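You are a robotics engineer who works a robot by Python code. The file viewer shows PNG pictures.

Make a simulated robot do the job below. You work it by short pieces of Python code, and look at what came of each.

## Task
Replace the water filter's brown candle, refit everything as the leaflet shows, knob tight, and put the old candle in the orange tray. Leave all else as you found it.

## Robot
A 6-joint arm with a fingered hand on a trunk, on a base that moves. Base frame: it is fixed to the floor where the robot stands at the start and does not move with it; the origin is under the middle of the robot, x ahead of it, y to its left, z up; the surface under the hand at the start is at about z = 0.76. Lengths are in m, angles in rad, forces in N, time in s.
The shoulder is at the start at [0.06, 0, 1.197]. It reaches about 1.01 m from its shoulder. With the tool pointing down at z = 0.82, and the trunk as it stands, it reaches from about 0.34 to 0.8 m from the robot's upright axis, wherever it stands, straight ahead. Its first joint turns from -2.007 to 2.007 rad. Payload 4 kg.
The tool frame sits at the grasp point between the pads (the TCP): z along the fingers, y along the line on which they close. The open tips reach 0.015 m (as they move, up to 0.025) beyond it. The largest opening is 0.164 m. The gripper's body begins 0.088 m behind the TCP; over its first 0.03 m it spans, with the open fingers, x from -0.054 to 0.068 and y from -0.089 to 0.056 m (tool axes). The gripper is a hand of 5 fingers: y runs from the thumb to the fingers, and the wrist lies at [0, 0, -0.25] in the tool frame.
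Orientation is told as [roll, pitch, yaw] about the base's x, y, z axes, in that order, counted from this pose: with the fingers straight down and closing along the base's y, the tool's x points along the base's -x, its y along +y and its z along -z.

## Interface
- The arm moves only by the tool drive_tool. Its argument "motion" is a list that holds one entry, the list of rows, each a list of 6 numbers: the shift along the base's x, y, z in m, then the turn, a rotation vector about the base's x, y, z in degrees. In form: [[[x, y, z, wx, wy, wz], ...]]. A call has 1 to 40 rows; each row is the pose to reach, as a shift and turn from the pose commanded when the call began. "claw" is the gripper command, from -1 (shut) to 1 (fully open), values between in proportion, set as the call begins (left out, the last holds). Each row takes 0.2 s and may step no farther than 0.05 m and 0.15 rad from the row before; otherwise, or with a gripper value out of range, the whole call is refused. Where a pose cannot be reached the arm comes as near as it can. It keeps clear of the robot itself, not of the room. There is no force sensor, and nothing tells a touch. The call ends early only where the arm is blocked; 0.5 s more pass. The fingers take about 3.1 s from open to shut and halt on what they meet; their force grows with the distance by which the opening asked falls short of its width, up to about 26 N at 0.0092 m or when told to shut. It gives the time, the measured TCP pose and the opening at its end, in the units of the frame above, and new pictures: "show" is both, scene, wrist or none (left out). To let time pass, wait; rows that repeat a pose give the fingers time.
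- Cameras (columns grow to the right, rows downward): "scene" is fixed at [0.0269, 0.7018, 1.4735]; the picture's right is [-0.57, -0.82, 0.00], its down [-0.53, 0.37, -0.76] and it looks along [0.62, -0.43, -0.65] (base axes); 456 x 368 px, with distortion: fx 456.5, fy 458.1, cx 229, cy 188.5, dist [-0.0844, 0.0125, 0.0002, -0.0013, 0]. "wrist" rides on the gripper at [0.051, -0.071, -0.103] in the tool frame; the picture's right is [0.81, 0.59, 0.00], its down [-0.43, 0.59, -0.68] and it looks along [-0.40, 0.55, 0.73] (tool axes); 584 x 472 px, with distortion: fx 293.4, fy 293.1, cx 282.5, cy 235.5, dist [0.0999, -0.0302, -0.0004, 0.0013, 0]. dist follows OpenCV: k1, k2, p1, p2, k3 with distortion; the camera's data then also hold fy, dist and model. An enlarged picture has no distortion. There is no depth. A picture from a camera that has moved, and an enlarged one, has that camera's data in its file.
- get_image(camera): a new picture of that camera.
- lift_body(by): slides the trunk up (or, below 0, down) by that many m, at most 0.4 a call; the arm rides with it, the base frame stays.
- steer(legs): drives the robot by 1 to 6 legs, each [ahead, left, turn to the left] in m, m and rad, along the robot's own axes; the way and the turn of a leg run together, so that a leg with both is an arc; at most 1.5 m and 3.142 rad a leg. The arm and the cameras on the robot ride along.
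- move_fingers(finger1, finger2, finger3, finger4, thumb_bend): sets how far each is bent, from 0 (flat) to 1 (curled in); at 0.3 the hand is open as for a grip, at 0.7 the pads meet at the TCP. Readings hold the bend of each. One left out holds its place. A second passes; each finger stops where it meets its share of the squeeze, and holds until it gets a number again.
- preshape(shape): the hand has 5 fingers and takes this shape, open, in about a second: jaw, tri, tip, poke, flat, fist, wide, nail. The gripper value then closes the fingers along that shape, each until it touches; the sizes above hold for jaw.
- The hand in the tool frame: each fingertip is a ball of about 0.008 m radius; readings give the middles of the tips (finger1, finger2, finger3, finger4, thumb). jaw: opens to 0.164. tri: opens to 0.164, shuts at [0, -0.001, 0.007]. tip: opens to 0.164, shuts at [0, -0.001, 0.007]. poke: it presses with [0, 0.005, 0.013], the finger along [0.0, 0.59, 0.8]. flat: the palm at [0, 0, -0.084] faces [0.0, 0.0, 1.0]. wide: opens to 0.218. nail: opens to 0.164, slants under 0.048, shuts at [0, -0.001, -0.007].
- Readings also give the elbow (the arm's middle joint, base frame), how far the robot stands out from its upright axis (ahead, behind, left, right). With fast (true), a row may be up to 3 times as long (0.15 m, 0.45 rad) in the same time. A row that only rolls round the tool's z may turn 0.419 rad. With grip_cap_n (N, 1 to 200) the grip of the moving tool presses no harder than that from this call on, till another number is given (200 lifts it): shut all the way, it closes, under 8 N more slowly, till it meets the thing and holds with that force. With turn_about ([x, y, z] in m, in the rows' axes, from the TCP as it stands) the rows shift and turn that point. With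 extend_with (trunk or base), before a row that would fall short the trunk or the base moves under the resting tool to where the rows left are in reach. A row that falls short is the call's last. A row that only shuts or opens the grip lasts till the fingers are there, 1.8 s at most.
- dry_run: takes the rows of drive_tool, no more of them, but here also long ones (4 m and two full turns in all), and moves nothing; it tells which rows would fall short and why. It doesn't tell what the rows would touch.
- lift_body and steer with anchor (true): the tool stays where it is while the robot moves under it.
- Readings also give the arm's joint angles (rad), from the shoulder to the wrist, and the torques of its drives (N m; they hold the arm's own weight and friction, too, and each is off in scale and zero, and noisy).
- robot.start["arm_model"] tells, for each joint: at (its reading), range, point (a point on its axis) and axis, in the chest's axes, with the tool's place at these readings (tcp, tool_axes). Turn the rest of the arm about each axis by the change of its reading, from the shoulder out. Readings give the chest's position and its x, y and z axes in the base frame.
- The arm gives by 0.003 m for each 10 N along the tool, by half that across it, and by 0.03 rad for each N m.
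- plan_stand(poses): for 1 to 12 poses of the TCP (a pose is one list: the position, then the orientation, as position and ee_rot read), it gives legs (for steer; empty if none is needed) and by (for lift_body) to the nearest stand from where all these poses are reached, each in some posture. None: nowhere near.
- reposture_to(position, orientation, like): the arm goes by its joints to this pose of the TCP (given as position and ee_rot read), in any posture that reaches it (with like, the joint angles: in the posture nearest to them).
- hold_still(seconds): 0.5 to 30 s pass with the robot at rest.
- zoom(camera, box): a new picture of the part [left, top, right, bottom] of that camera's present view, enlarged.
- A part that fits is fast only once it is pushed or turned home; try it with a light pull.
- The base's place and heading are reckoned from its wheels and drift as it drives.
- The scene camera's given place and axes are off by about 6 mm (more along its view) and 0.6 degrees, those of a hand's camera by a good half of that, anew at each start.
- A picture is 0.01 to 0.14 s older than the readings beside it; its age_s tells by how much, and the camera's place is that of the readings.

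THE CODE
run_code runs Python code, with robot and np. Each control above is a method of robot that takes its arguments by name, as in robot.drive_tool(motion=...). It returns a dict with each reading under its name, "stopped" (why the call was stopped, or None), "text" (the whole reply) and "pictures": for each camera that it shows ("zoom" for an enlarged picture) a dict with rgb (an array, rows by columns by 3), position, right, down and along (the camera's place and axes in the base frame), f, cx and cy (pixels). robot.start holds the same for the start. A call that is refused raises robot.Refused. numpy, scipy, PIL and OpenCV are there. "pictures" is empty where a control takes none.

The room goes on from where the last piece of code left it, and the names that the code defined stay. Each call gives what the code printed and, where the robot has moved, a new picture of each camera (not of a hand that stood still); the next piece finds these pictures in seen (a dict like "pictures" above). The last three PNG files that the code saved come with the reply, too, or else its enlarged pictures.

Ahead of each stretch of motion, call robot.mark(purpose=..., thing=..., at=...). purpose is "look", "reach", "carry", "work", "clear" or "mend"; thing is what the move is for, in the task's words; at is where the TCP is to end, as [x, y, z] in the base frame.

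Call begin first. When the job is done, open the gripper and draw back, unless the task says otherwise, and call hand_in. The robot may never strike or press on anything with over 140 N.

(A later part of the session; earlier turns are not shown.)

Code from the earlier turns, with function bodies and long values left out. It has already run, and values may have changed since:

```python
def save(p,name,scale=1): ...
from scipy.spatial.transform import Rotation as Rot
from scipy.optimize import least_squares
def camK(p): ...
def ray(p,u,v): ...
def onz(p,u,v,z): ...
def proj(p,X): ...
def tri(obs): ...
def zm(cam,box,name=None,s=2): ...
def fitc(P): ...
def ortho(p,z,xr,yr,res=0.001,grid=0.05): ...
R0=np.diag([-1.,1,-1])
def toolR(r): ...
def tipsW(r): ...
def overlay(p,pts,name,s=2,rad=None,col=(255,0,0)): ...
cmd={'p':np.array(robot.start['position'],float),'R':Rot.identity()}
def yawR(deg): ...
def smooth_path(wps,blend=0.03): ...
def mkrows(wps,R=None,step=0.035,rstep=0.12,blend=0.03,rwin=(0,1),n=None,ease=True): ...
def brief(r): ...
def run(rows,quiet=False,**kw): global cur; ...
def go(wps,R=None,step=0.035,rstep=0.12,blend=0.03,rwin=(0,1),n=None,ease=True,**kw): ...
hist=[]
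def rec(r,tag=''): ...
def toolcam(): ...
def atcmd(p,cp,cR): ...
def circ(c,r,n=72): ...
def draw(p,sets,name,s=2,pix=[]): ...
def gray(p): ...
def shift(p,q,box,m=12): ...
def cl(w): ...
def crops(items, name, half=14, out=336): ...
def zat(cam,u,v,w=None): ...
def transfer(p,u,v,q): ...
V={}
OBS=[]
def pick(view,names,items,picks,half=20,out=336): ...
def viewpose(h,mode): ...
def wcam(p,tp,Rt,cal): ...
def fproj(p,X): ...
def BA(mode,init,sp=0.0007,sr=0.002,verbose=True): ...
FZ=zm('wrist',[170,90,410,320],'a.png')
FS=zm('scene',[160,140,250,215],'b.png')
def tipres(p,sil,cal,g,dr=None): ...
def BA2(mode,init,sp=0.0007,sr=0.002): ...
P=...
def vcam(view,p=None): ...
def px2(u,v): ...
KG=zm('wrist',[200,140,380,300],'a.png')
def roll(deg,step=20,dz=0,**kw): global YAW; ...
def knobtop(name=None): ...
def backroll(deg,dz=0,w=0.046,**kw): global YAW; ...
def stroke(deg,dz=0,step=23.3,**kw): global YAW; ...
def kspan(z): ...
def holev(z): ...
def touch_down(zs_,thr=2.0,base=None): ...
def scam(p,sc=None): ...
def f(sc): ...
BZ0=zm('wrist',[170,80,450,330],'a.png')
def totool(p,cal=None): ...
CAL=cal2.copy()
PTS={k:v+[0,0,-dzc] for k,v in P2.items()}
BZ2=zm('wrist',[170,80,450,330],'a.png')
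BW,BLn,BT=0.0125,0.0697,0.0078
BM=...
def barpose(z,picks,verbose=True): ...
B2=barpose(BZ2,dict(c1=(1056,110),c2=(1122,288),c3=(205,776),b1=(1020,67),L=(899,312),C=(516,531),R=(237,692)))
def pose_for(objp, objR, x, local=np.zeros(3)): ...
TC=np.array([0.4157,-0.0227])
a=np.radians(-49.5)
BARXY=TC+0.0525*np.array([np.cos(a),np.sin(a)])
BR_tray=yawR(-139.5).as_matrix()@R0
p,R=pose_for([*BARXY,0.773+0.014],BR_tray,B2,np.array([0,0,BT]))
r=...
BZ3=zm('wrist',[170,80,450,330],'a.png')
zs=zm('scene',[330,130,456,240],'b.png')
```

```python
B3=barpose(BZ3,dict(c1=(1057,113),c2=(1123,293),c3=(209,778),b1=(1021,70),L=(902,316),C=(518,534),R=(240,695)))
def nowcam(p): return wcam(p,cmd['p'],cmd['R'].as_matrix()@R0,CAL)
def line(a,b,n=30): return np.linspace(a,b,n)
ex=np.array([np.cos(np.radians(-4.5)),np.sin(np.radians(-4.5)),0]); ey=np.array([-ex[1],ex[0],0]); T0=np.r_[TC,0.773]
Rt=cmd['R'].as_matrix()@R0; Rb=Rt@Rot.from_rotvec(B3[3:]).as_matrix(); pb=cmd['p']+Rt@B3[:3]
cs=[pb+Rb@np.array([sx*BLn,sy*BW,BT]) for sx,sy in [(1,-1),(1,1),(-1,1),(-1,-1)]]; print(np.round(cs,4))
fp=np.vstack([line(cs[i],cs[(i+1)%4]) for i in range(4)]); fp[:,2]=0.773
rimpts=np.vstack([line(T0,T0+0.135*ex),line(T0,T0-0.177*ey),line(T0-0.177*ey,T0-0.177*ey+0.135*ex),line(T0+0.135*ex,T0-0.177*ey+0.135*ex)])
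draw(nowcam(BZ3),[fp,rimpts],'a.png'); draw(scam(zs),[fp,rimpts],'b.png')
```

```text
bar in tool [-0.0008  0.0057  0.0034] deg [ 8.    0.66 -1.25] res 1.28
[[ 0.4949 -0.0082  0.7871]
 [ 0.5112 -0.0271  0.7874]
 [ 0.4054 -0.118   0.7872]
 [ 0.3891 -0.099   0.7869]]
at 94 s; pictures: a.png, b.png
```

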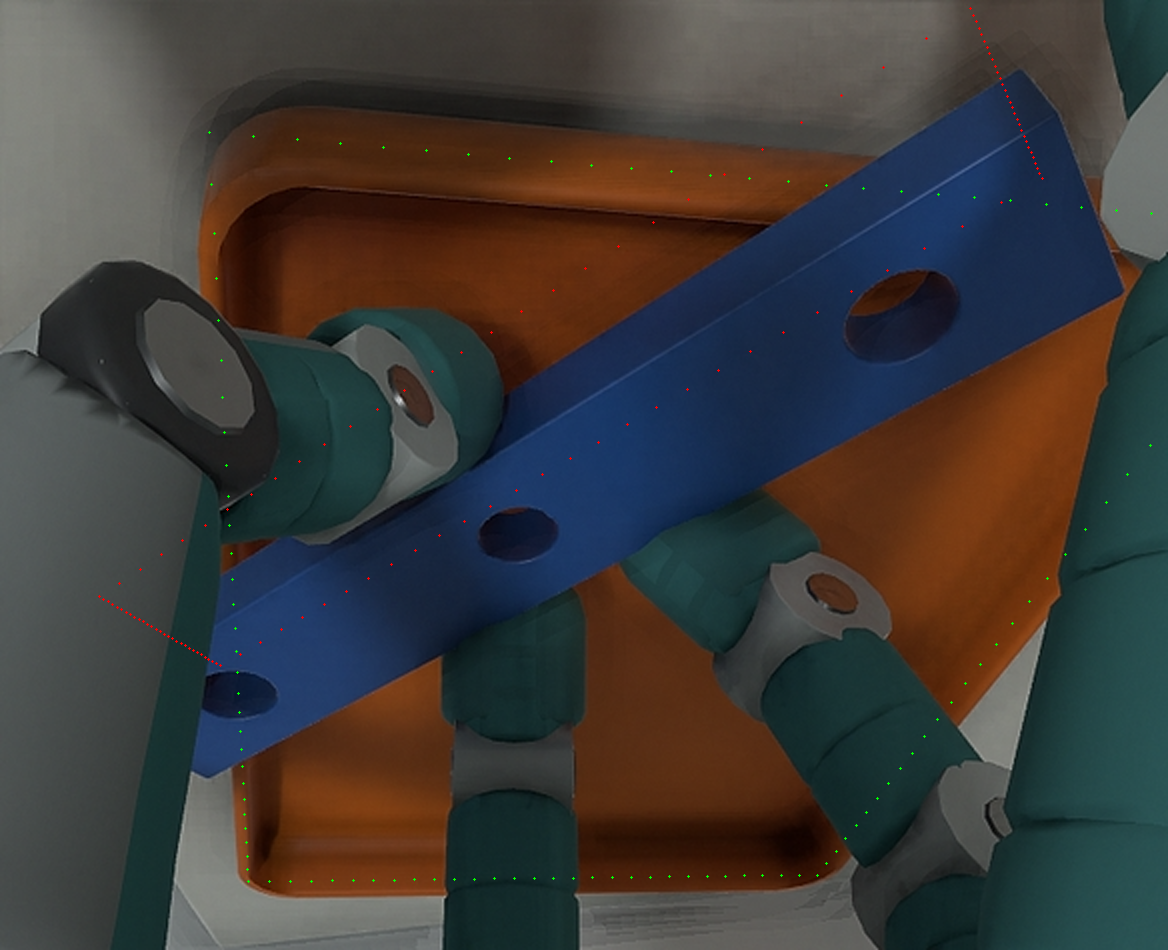

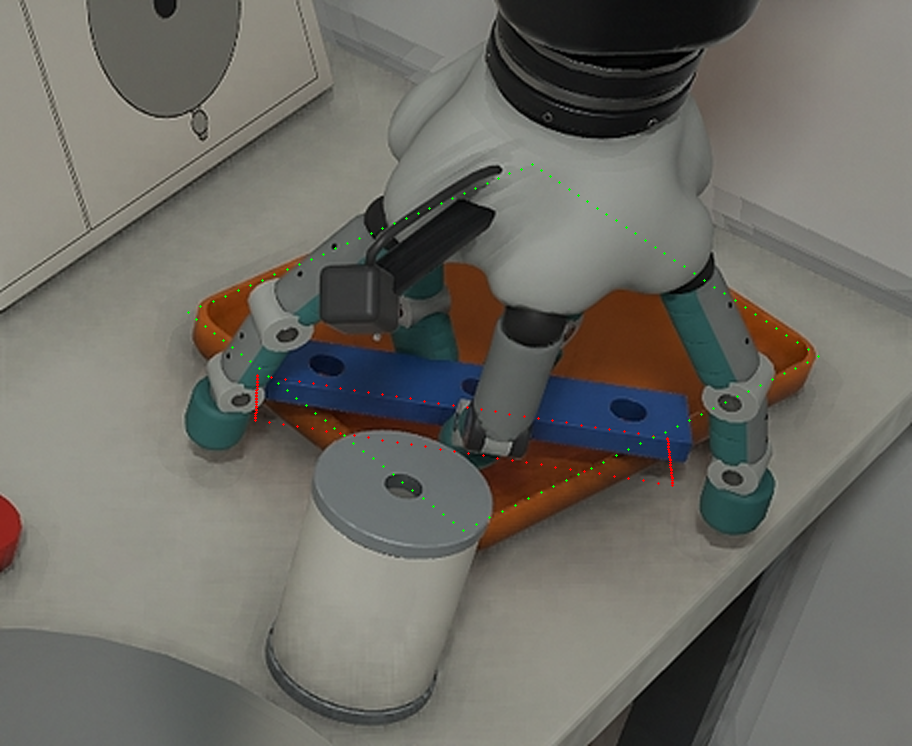

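```python
r=go([cmd['p']+[-0.001,-0.0015,-0.0085]],n=2,quiet=True); print(r['position'],r['joint torques'])
Wb=robot.get_image(camera='wrist')['pictures']['wrist']
for z_ in [0.7865,0.7845,0.7825,0.7805]:
    r=go([(cmd['p'][0],cmd['p'][1],z_)],n=1,quiet=True,show='wrist')
    w=r['pictures']['wrist']; s1=shift(Wb,w,(372,145,415,182)); s2=shift(Wb,w,(205,105,260,145)); s3=shift(Wb,w,(212,252,235,275),6)
    print(z_,r['position'],r['joint torques'],s1,s3,'tray',s2)
    if abs(s1[1])>0.8 or abs(s3[1])>0.8: break
BZ4=zm('wrist',[170,80,450,330],'a.png')
zs=zm('scene',[330,130,456,240],'b.png')
```

```text
[0.4452, -0.06, 0.7899] [2.52, -16.54, 2.0, -3.96, -0.15, -0.13, -0.15]
0.7865 [0.4429, -0.0597, 0.7882] [1.57, -16.28, 1.56, -3.55, -0.13, -0.02, -0.26] [0.02 0.02 1.  ] [0.01 0.01 1.  ] tray [0.74 4.24 0.97]
0.7845 [0.4449, -0.0609, 0.7871] [1.66, -14.94, 1.97, -3.11, -0.12, -0.15, -0.22] [0.1  0.88 0.98] [-0.02  0.31  0.97] tray [-0.23  5.14  0.98]
at 96 s; pictures: scene, wrist, a.png, b.png
```

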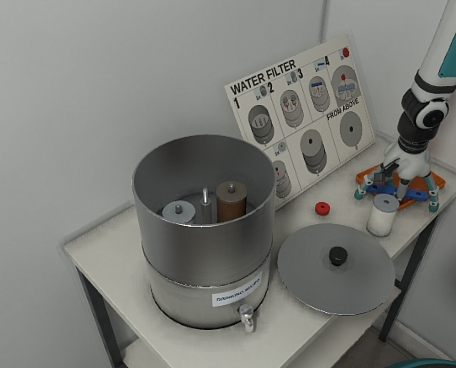

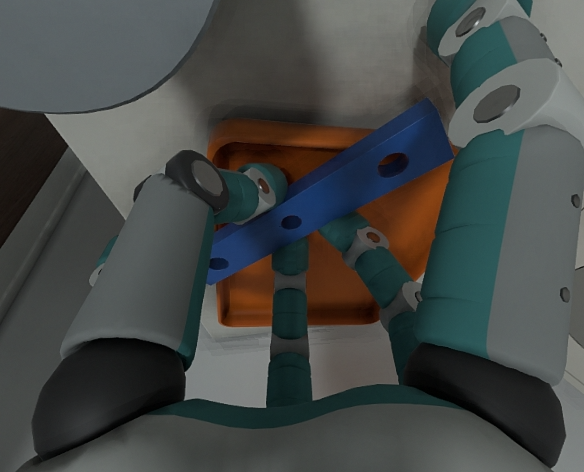

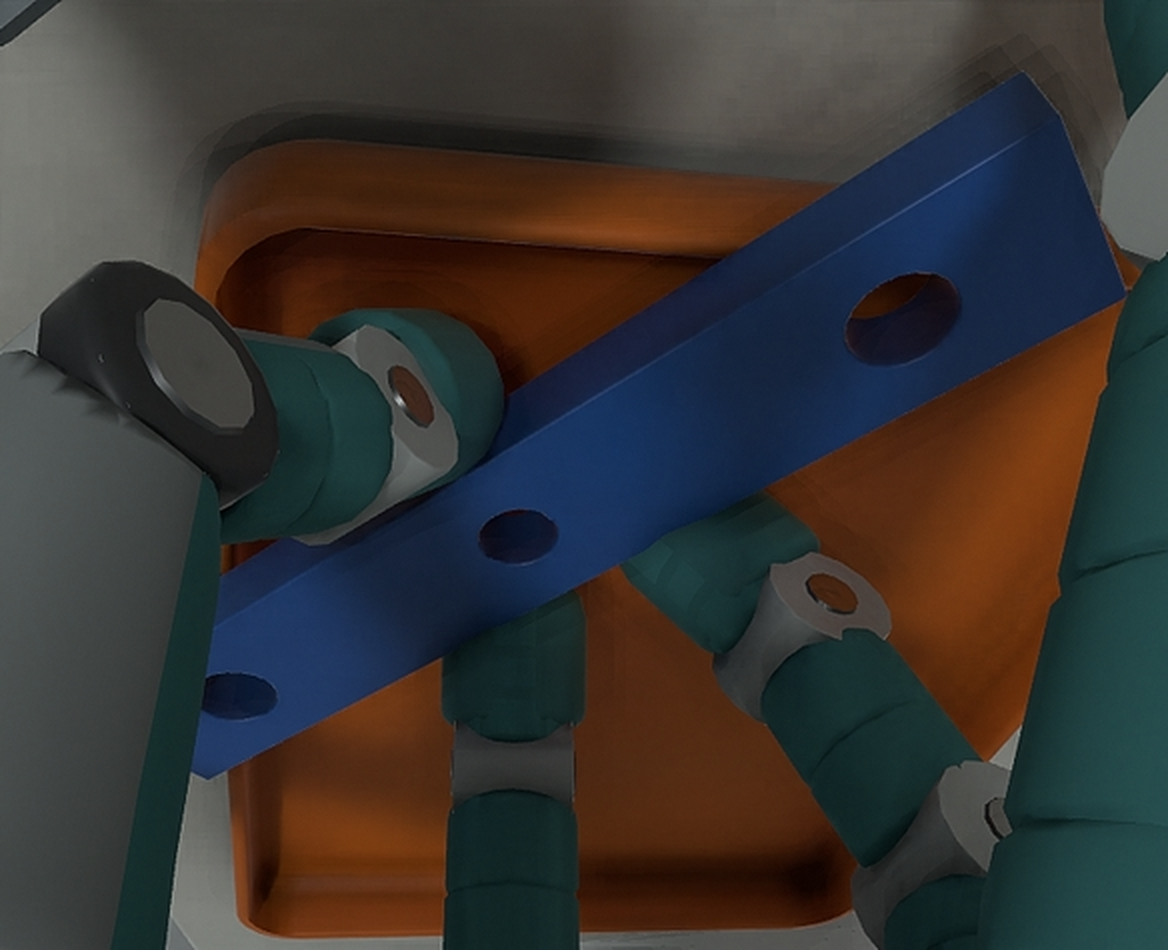

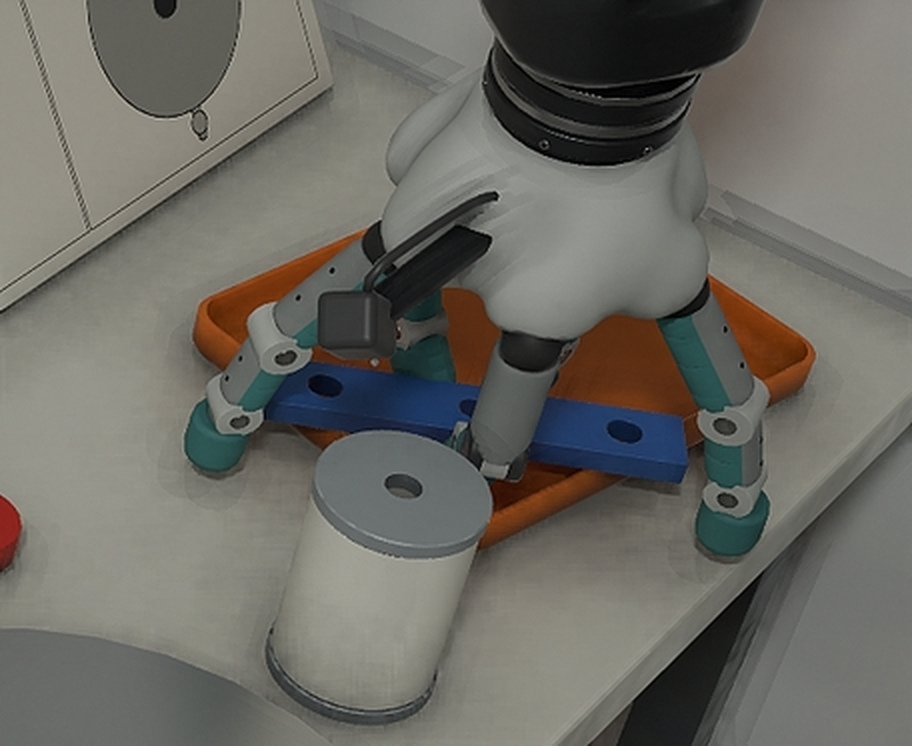

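```python
BAR_TRAY=(cmd['p'].copy()+[0,0,0.001],cmd['R'])
robot.mark(purpose='clear',thing='blue bar',at=list(cmd['p']+[0,0,0.05]))
r=robot.move_fingers(finger2=0.555,finger3=0.555,thumb_bend=0.62); cur=r; print(r['fingertips'],r['bend'])
BZ5=zm('wrist',[170,80,450,330],'a.png')
robot.mark(purpose='reach',thing='brown candle',at=[PTS['R'][0],PTS['R'][1],0.955])
p=cmd['p'].copy()
r=go([p+[0,0,0.16],(0.46,0.10,1.085),(0.5017,0.3703,1.085)],R=yawR(-149),step=0.04,blend=0.07,rwin=(0.15,0.8)); YAW=-149
r=robot.move_fingers(finger1=0.,finger2=0.,finger3=0.,finger4=0.,thumb_bend=0.); cur=r; brief(r); print(r['fingertips'])
zs=zm('scene',[330,130,456,240],'b.png')
zs=zm('scene',[150,50,300,190],'c.png')
```

```text
[[0.0824, -0.0251, 0.0063], [0.0231, 0.0308, 0.0076], [-0.0217, 0.0311, 0.0064], [-0.0818, -0.0261, 0.0076], [0.0007, -0.0243, 0.0065]] [0.32, 0.55, 0.55, 0.32, 0.62]
t 102.5 pos [0.501, 0.3696, 1.0852] rot [0.004, -0.003, -2.603] w 0.0669 stop None
  cmd [0.5017 0.3703 1.085 ] [ 0.     0.    -2.601] bend [0.32, 0.55, 0.55, 0.32, 0.62] 
  q [-0.698, 0.48, 0.0, 1.581, -0.002, 1.08, 1.731] 
  tq [2.57, -18.18, 1.7, -9.09, 0.04, -0.3, -0.15]
t 104.5 pos [0.5003, 0.3689, 1.0853] rot [0.004, -0.001, -2.603] w 0.1234 stop None
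  cmd [0.5017 0.3703 1.085 ] [ 0.     0.    -2.601] bend [0.0, 0.11, 0.12, 0.0, 0.0] 
  q [-0.696, 0.478, 0.0, 1.583, -0.002, 1.08, 1.73] 
  tq [2.29, -18.24, 1.58, -8.86, -0.06, -0.21, -0.22]
[[0.1116, -0.0362, -0.0095], [0.0671, 0.0921, -0.0085], [-0.066, 0.0916, -0.0081], [-0.1121, -0.0356, -0.0106], [-0.0001, -0.1181, -0.0133]]
at 105 s; pictures: scene, wrist, a.png, b.png, c.png
```

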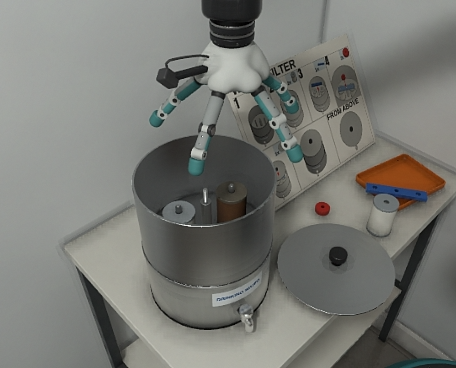

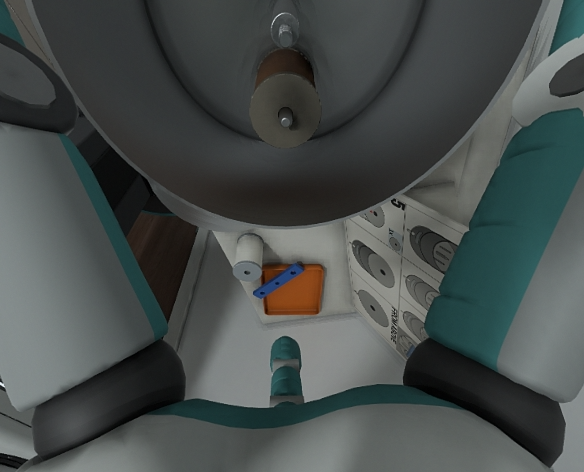

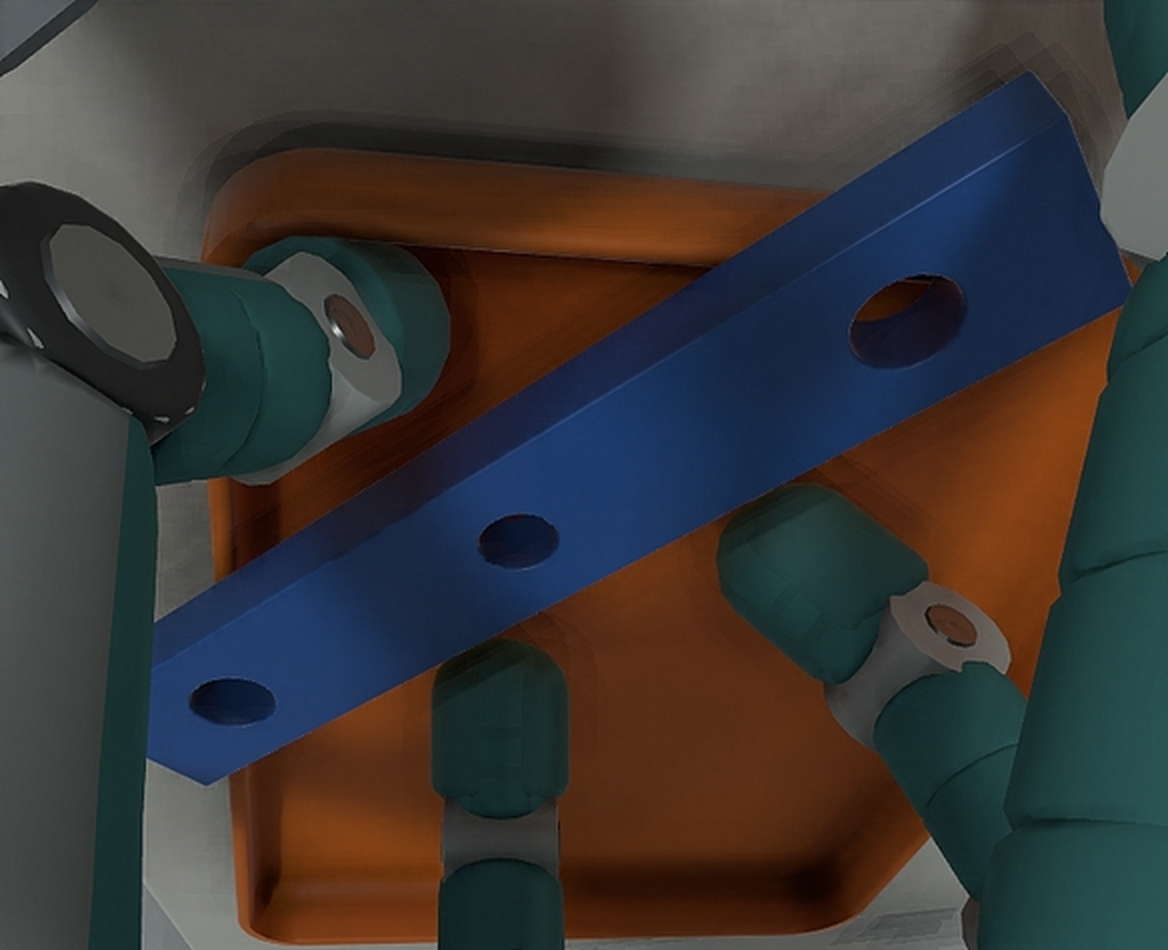

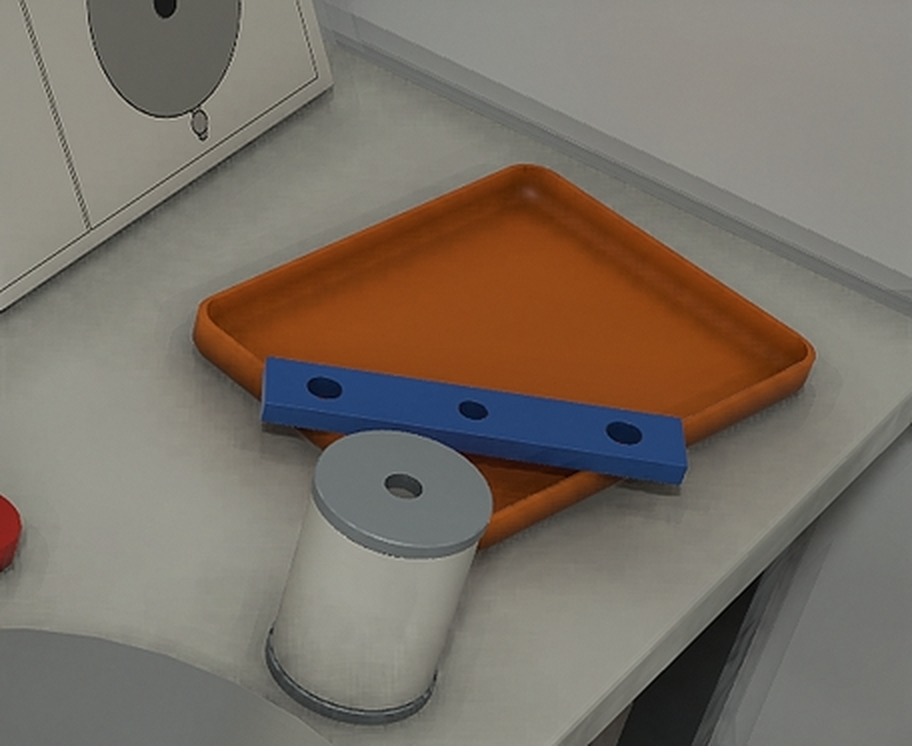

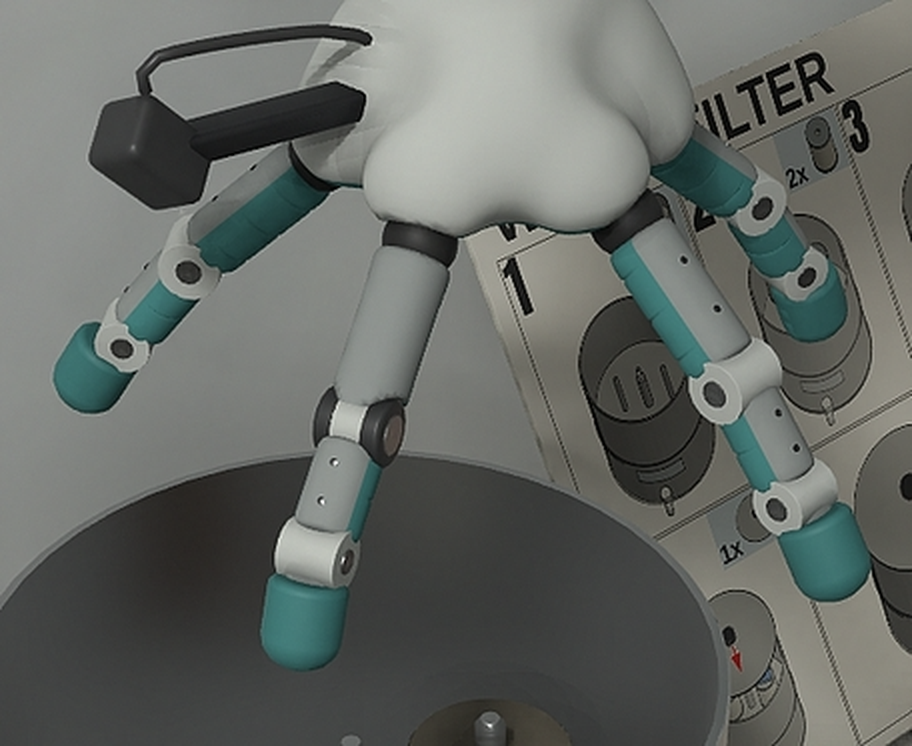

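```python
ZSP=zs
H={h['tag']:h for h in hist}
zl_=zm('scene',[150,100,260,190])
def hub(p,uv,h,ang,w=0.008):
    q=scam(p); c,d=ray(q,*px2(*uv)); Rt=h['cR'].as_matrix()@R0; c=Rt.T@(c-h['cp']); d=Rt.T@d
    a=np.radians(ang); er=np.array([np.cos(a),np.sin(a),0]); et=np.array([-np.sin(a),np.cos(a),0])
    s=np.sign(c@et)*w; t=(s-c@et)/(d@et); X=c+t*d; return np.round([X@er,X[2]],4)
print('r=.045', [hub(zl_,uv,H['atlid'],a) for uv,a in [((85,295),126),((741,424),-18),((150,443),126),((707,556),-18)]])
print('r=.024', [hub(zl_,uv,H['lidgrip'],a) for uv,a in [((120,323),126),((653,431),-18),((207,465),126),((597,542),-18)]])
print('r=.035', [hub(FS,uv,H['k3'],a) for uv,a in [((35,192),270),((783,295),126),((180,327),270),((719,434),126)]])
hn=dict(cp=cmd['p'],cR=cmd['R'])
print('splay', [hub(ZSP,uv,hn,a) for uv,a in [((187,271),-18),((712,395),198),((122,348),-18),((775,511),198)]])
def hubw(p,uv,ang,w=0.008):
    q=totool(p); c,d=ray(q,*px2(*uv)); a=np.radians(ang); er=np.array([np.cos(a),np.sin(a),0]); et=np.array([-np.sin(a),np.cos(a),0])
    s=np.sign(c@et)*w; t=(s-c@et)/(d@et); X=c+t*d; return np.round([X@er,X[2]],4)
print('wrist r=.035',hubw(FZ,(1120,215),-18,0.009),hubw(FZ,(872,147),-18),hubw(FZ,(331,235),270))
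print('wrist r=.021',hubw(KG,(1128,188),-18,0.009),hubw(KG,(829,96),-18),hubw(KG,(353,187),270))
# candle top
zc_=zm('wrist',[236,60,336,160],'a.png'); WC0=zc_; rec(cur,'overcandle')
```

```text
r=.045 [array([ 0.066 , -0.0429]), array([ 0.068 , -0.0438]), array([ 0.0574, -0.0104]), array([ 0.061 , -0.0121])]
r=.024 [array([ 0.0562, -0.039 ]), array([ 0.0541, -0.0384]), array([ 0.0433, -0.0076]), array([ 0.0415, -0.0083])]
r=.035 [array([ 0.0634, -0.0415]), array([ 0.0632, -0.0418]), array([ 0.0438, -0.0138]), array([ 0.0523, -0.0103])]
splay [array([ 0.0833, -0.0538]), array([ 0.0834, -0.0532]), array([ 0.1042, -0.0279]), array([ 0.1058, -0.0275])]
wrist r=.035 [ 0.0624 -0.0421] [ 0.0512 -0.0101] [ 0.0436 -0.012 ]
wrist r=.021 [ 0.0523 -0.0403] [ 0.038  -0.0093] [ 0.0323 -0.0116]
at 105 s; pictures: a.png
```

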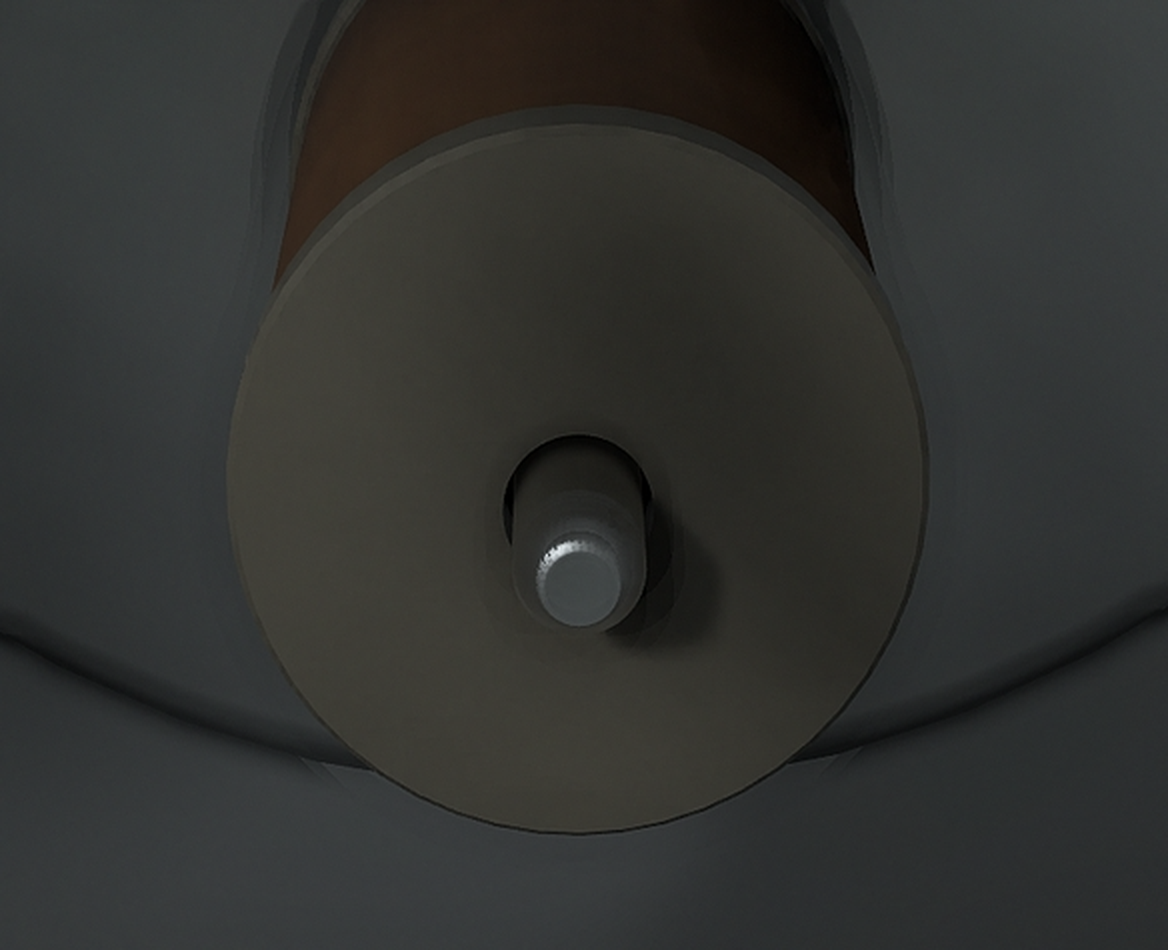

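```python
q=nowcam(WC0)
print('post R top',onz(q,*px2(580,588),PTS['R'][2]))
for z in [0.9625,0.9635,0.9645]: print(z,onz(q,*px2(578,505),z),fitc(np.array([onz(q,*px2(u,v),z) for u,v in [(228,480),(262,630),(370,768),(580,834),(790,760),(900,620),(928,470),(880,295),(760,172),(585,124),(400,175),(275,305)]])))
ud=np.array([np.cos(np.radians(85)),np.sin(np.radians(85)),0]); TAU=17
RC=Rot.from_rotvec(np.radians(TAU)*np.cross([0,0,1],ud))*yawR(-149); RCt=RC.as_matrix()@R0
def fingerpts(r):
    rk=np.interp(r,[0.022,0.035,0.045],[0.053,0.0628,0.067]); rd=np.interp(r,[0.022,0.035,0.045],[0.039,0.0515,0.059])
    return [(r,0.0065,0.008),(rd,-0.0103,0.009),(rk,-0.0425,0.009),(0.045,-0.089,0.014)]
CTOP=0.9635
def grip_tcp(xy,top,depth=0.016): return np.r_[xy,top-depth]-RCt@np.array([0,0,0.0065])
CG=grip_tcp(PTS['R'][:2],CTOP); print('tcp',CG)
for rt in (0.041,0.033):
    for ang in (-18,54,126,198,270):
        a=np.radians(ang); o=[]
        for rr,zz,rad in fingerpts(rt):
            X=CG+RCt@np.array([rr*np.cos(a),rr*np.sin(a),zz]); dv=np.linalg.norm(X[:2]-PTS['C'][:2])
            o.append('z%.3f wall%.4f post%.3f'%(X[2],0.112-dv-rad,dv-rad-0.008))
        X=CG+RCt@np.array([rt*np.cos(a),rt*np.sin(a),0.0065])
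        print(rt,ang,'candle%.4f'%(np.linalg.norm(X[:2]-PTS['R'][:2])-0.035),o[:3])
rv=list(np.degrees((RC*cmd['R'].inv()).as_rotvec()))
for tgt in [CG,CG+[0,0,0.17],grip_tcp((0.50,-0.165),0.84),grip_tcp((0.4035,0.044),0.837),(0.46,0.1,1.12)]:
    print(np.round(tgt,3),robot.dry_run(motion=[[[float(x) for x in np.array(tgt)-cmd['p']]+rv]])['text'][:120])
```

```text
post R top [0.50186156 0.36979703 0.97616663]
0.9625 [0.50183711 0.37073231 0.9625    ] (array([0.50184658, 0.37051197, 0.02692881]), np.float64(0.00018208112476889027))
0.9635 [0.50186789 0.37110662 0.9635    ] (array([0.50187733, 0.37088724, 0.02681021]), np.float64(0.00018127923274666516))
0.9645 [0.50189868 0.37148092 0.9645    ] (array([0.50190807, 0.37126251, 0.02669162]), np.float64(0.00018047734072186225))
tcp [0.50188903 0.37220431 0.95371598]
0.041 -18 candle0.0048 ['z0.938 wall0.0738 post0.014', 'z0.950 wall0.0701 post0.016', 'z0.979 wall0.0619 post0.024']
0.041 54 candle0.0058 ['z0.951 wall0.0307 post0.057', 'z0.969 wall0.0216 post0.064', 'z1.000 wall0.0201 post0.066']
0.041 126 candle0.0042 ['z0.959 wall0.0148 post0.073', 'z0.980 wall0.0044 post0.082', 'z1.013 wall0.0049 post0.081']
0.041 198 candle0.0058 ['z0.951 wall0.0307 post0.057', 'z0.969 wall0.0215 post0.064', 'z1.000 wall0.0200 post0.066']
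0.041 270 candle0.0048 ['z0.938 wall0.0737 post0.014', 'z0.950 wall0.0700 post0.016', 'z0.979 wall0.0617 post0.024']
0.033 -18 candle-0.0029 ['z0.940 wall0.0729 post0.015', 'z0.952 wall0.0732 post0.013', 'z0.980 wall0.0652 post0.021']
0.033 54 candle-0.0021 ['z0.950 wall0.0366 post0.051', 'z0.968 wall0.0270 post0.059', 'z1.000 wall0.0238 post0.062']
0.033 126 candle-0.0034 ['z0.957 wall0.0225 post0.066', 'z0.978 wall0.0105 post0.075', 'z1.012 wall0.0088 post0.077']
0.033 198 candle-0.0021 ['z0.950 wall0.0365 post0.051', 'z0.968 wall0.0269 post0.059', 'z1.000 wall0.0237 post0.062']
0.033 270 candle-0.0029 ['z0.940 wall0.0728 post0.015', 'z0.952 wall0.0730 post0.013', 'z0.980 wall0.0650 post0.021']
[0.502 0.372 0.954] every row is in reach
fingertips at the last pose, as now bent (base frame): [[0.578, 0.459, 0.937], [0.606, 0.331, 0.97
[0.502 0.372 1.124] would fall short: row 1 (row 1: joint 5 at its end (1 is at the shoulder); short by 0.005 m and 0.035 rad; the last pose
[ 0.5   -0.163  0.83 ] every row is in reach
fingertips at the last pose, as now bent (base frame): [[0.576, -0.077, 0.814], [0.604, -0.204, 0.
[0.404 0.046 0.827] every row is in reach
fingertips at the last pose, as now bent (base frame): [[0.48, 0.132, 0.811], [0.508, 0.005, 0.847
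[0.46 0.1  1.12] every row is in reach
fingertips at the last pose, as now bent (base frame): [[0.536, 0.187, 1.104], [0.564, 0.059, 1.14
at 105 s; pictures: scene, wrist
```

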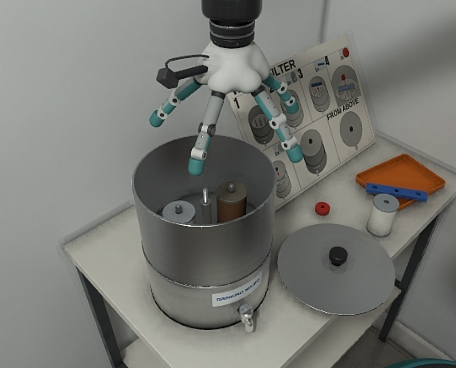

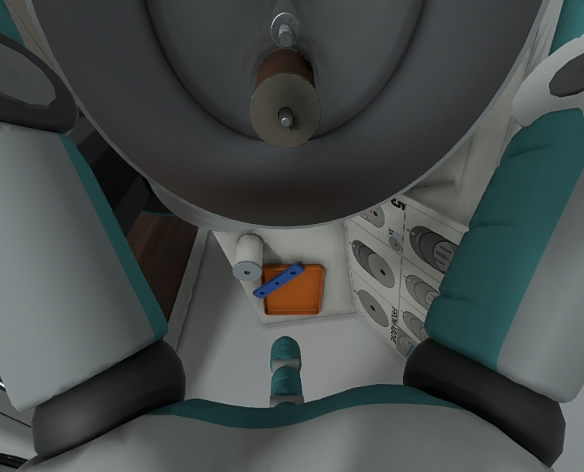

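```python
for tgt in [(0.502,0.372,1.085),(0.502,0.372,1.095),(0.502,0.372,1.105),(0.49,0.36,1.105),(0.485,0.33,1.105),(0.48,0.25,1.105)]:
    print(np.round(tgt,3),robot.dry_run(motion=[[[float(x) for x in np.array(tgt)-cmd['p']]+rv]])['text'][:260].split('fingertips')[0])
```

```text
[0.502 0.372 1.085] every row is in reach

[0.502 0.372 1.095] every row is in reach

[0.502 0.372 1.105] every row is in reach

[0.49  0.36  1.105] every row is in reach

[0.485 0.33  1.105] every row is in reach

[0.48  0.25  1.105] every row is in reach
at 105 s; pictures: scene, wrist
```

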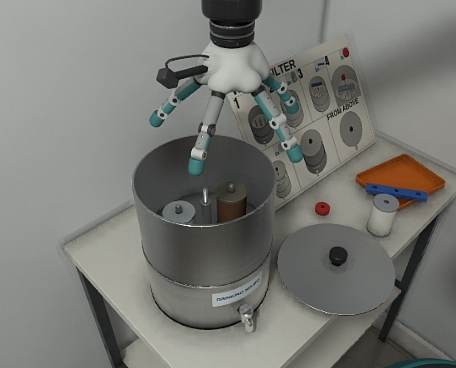

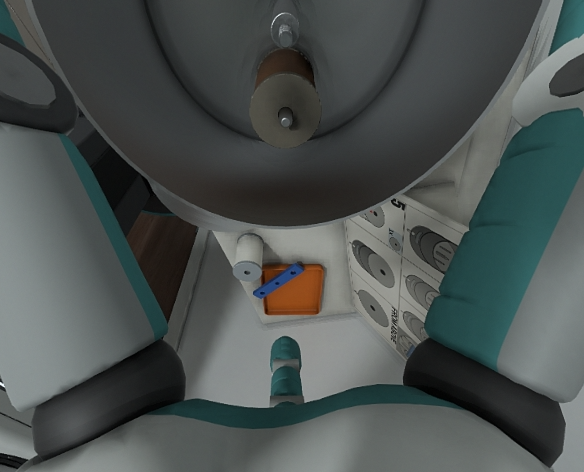

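```python
CTOP=0.9625; CXY=np.array([0.5018,0.3702]); CG=grip_tcp(CXY,CTOP)
r=go([CG+[0,0,0.095]],R=RC,n=13,claw=cl(0.0655)); print(r['fingertips'])
tp=np.array(r['fingertips']); assert np.hypot(tp[:,0],tp[:,1]).max()<0.05
r=go([CG+[0,0,0.03]],step=0.02,show='both'); rec(r,'c1'); print(r['fingertips'])
C1z=zm('wrist',[170,60,410,300],'a.png')
zs=zm('scene',[170,120,300,240],'b.png')
```

```text
t 107.4 pos [0.5002, 0.3714, 1.0492] rot [0.244, -0.174, -2.627] w 0.0655 stop None
  cmd [0.502  0.3721 1.0477] [ 0.242 -0.173 -2.622] bend [0.55, 0.54, 0.54, 0.54, 0.54] 
  q [-0.78, 0.681, 0.0, 1.382, -0.194, 1.312, 1.887] 
  tq [1.99, -21.16, 2.79, -8.79, -0.33, 0.16, -0.22]
[[0.0382, -0.0122, 0.0059], [0.0245, 0.0331, 0.0069], [-0.0234, 0.0329, 0.0064], [-0.0387, -0.0121, 0.0064], [-0.0003, -0.041, 0.0076]]
t 108.8 pos [0.501, 0.37, 0.9837] rot [0.244, -0.174, -2.627] w 0.0655 stop None
  cmd [0.502  0.3721 0.9827] [ 0.242 -0.173 -2.622] bend [0.55, 0.54, 0.54, 0.54, 0.54] 
  q [-0.778, 0.77, 0.0, 1.408, -0.202, 1.199, 1.909] 
  tq [2.46, -22.11, 1.81, -8.37, -0.19, 0.09, -0.2]
[[0.0382, -0.0122, 0.0059], [0.0245, 0.0331, 0.0069], [-0.0238, 0.0327, 0.0056], [-0.0387, -0.0121, 0.0064], [-0.0003, -0.041, 0.0076]]
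at 109 s; pictures: scene, wrist, a.png, b.png
```

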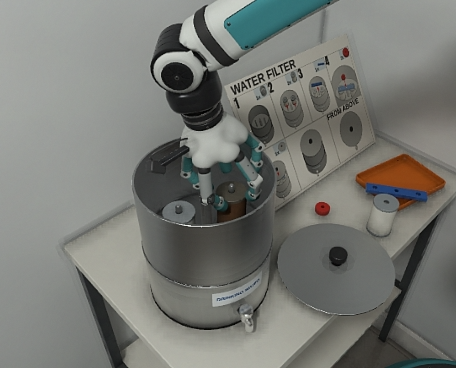

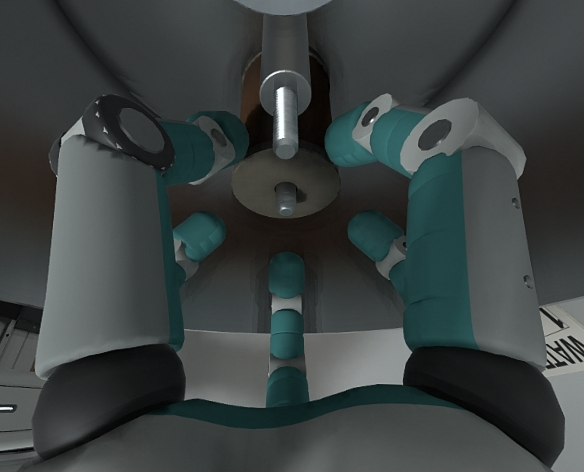

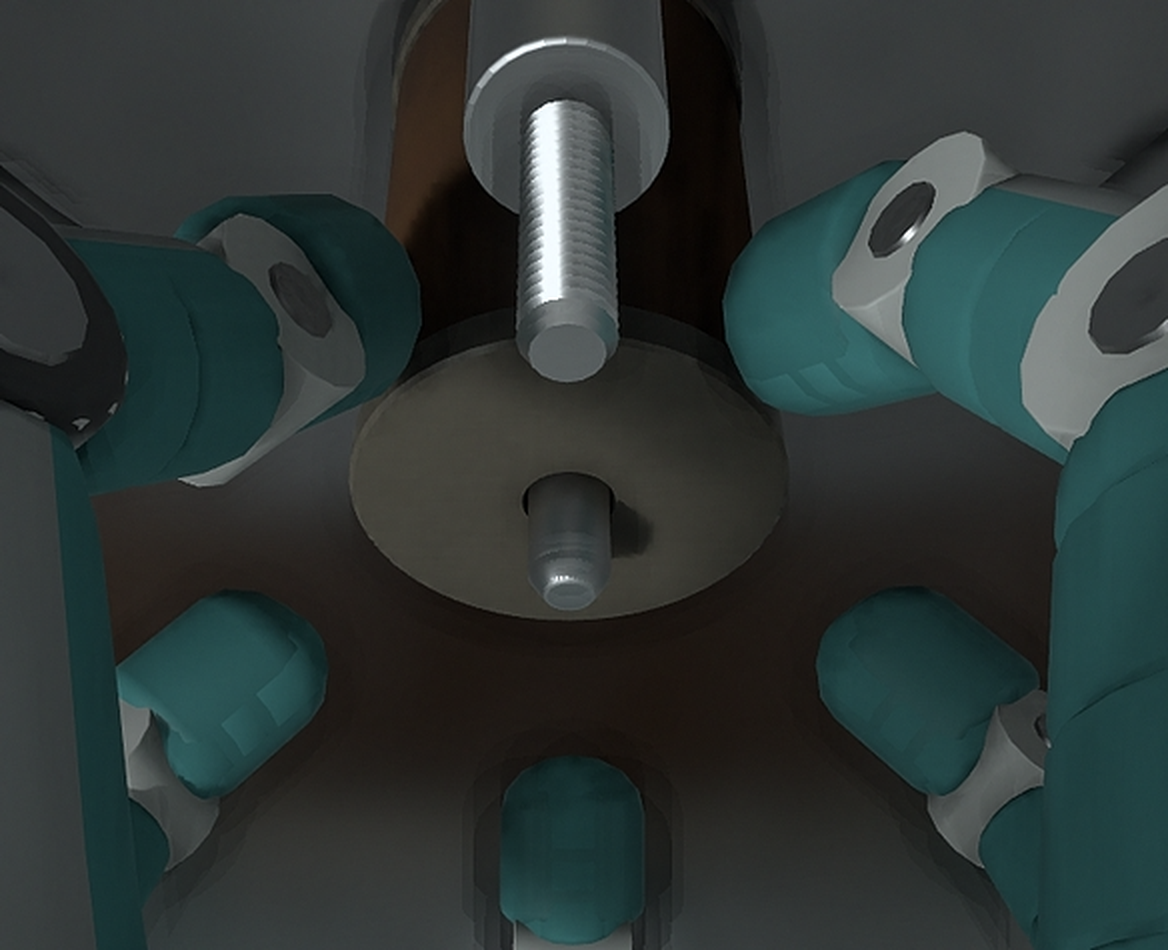

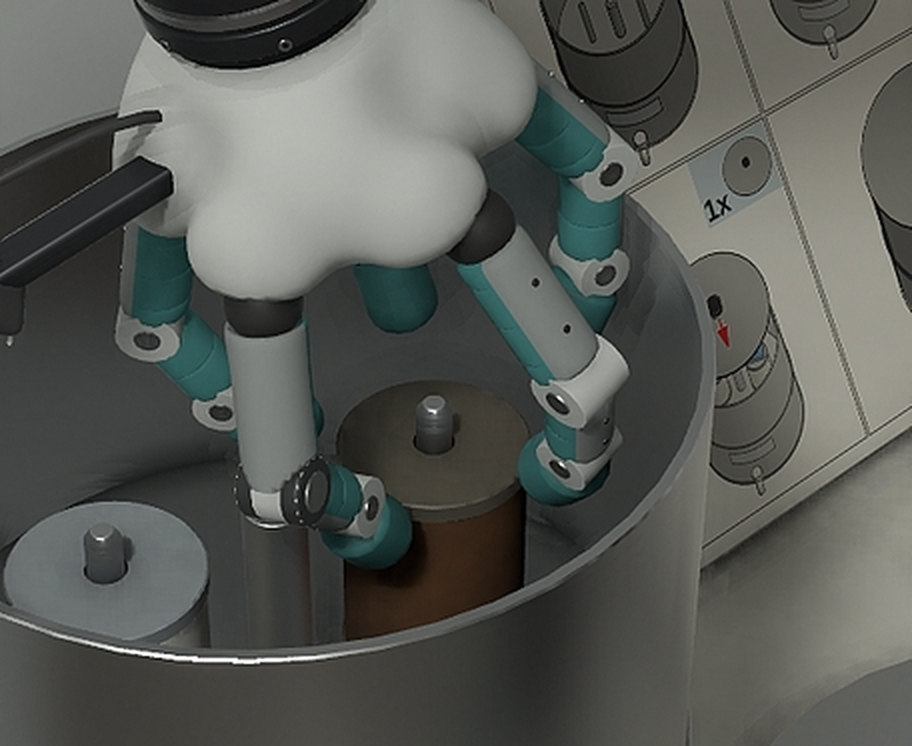

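```python
H={h['tag']:h for h in hist}
V['c1']=dict(full=cur['pictures']['wrist'],h=H['c1']); V['c0']=dict(full=None,h=H['overcandle'])
OBS.append(('c1','C',C1z,*px2(568,352.5))); OBS.append(('c1','R',C1z,*px2(569,596)))
OBS.append(('c0','R',WC0,*px2(581,589)))
cal3,P3,D3,G3=BA2('cmd',P,sp=0.001)
print({k:np.round(v,4) for k,v in D3.items()})
q=nowcam(C1z)
print('pred',[np.round((proj(q,PTS[k])[0]+.5)*2-.5,1) for k in 'CR'])
print('R from ray',onz(q,*px2(569,596),PTS['R'][2]),'C',onz(q,*px2(568,352.5),PTS['C'][2]))
ctop1=[(349,470),(365,530),(420,580),(500,611),(570,620),(650,610),(730,575),(775,525),(790,470),(770,410),(690,360),(450,358),(375,405)]
for z in [0.960,0.9625,0.965]: print(z,onz(q,*px2(569,501),z),fitc(np.array([onz(q,*px2(u,v),z) for u,v in ctop1])))
```

```text
cmd cost 109.3 n 59 cal [ 0.0047  0.0096 -0.0035 -0.0009  0.0016 -0.0011] sd [0.004  0.0023 0.0016 0.0007 0.001  0.0028]
  g [0.0322 0.0139 0.6076 0.0099 0.0073] [-0.0007  0.0004  0.0002 -0.0001  0.0001]
  lowest z 0.016675778119765658 innermost r 0.026944739116126628 at z 0.006441519165078724  axis z at r=.0354 0.009277614184676446
   L [0.5104 0.4695 0.9771]
   C [0.5061 0.4201 0.9893]
   R [0.5018 0.3706 0.977 ]
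{'b0': array([-0.0006,  0.001 ,  0.0011, -0.0014, -0.0005, -0.0014]), 'c0': array([-0.0001,  0.0005, -0.0002,  0.0002,  0.    ,  0.    ]), 'c1': array([ 0.    ,  0.0001, -0.0012,  0.0006,  0.0003, -0.0014]), 'k1': array([ 0.0001, -0.0013, -0.0003,  0.0001,  0.0006,  0.002 ]), 'k2': array([ 0.001 ,  0.0001, -0.0003,  0.0004, -0.0002,  0.0012]), 'k3': array([-0.0005, -0.0004,  0.0009, -0.0005, -0.0005, -0.0005])}
pred [array([569.8, 333.3]), array([568.5, 581.3])]
R from ray [0.50151812 0.36729359 0.97616663] C [0.50584772 0.4181354  0.98869456]
0.96 [0.50141205 0.3652999  0.96      ] (array([0.50153501, 0.3657218 , 0.02779581]), np.float64(0.0005676577607478181))
0.9625 [0.50166857 0.36834499 0.9625    ] (array([0.50178838, 0.36875608, 0.02708419]), np.float64(0.0005531247207540453))
0.965 [0.50192509 0.37139007 0.965     ] (array([0.50204176, 0.37179037, 0.02637257]), np.float64(0.0005385916807157769))
at 109 s; pictures: none, as the robot has not moved
```

```python
CAL=cal3.copy(); PTS=P3; DV=D3; P=P3
CG=CG+[0,0,0.0005]
r=go([CG],step=0.011); assert r['stopped'] is None
C2z=zm('wrist',[170,60,410,300])
r=run([[0]*6]*2,claw=-1,grip_cap_n=12,show='both'); rec(r,'cgrip'); print(r['fingertips'])
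C3z=zm('wrist',[170,60,410,300],'a.png')
zs=zm('scene',[170,120,300,240],'b.png')
```

```text
t 109.9 pos [0.5005, 0.3704, 0.9546] rot [0.244, -0.174, -2.627] w 0.0655 stop None
  cmd [0.502  0.3721 0.9532] [ 0.242 -0.173 -2.622] bend [0.55, 0.54, 0.54, 0.54, 0.54] 
  q [-0.78, 0.812, 0.0, 1.415, -0.206, 1.152, 1.92] 
  tq [2.84, -22.68, 1.74, -7.85, -0.28, 0.09, -0.19]
t 111.4 pos [0.5006, 0.3708, 0.9549] rot [0.24, -0.173, -2.626] w 0.0487 stop None
  cmd [0.502  0.3721 0.9532] [ 0.242 -0.173 -2.622] bend [0.58, 0.59, 0.58, 0.6, 0.58] 
  q [-0.778, 0.81, 0.0, 1.415, -0.204, 1.148, 1.918] 
  tq [2.79, -22.11, 1.24, -7.67, -0.25, -0.07, -0.25]
[[0.0303, -0.0096, 0.0066], [0.0198, 0.0246, 0.0061], [-0.0183, 0.0257, 0.0065], [-0.0284, -0.0095, 0.0061], [0.0004, -0.032, 0.0056]]
at 111 s; pictures: scene, wrist, a.png, b.png
```

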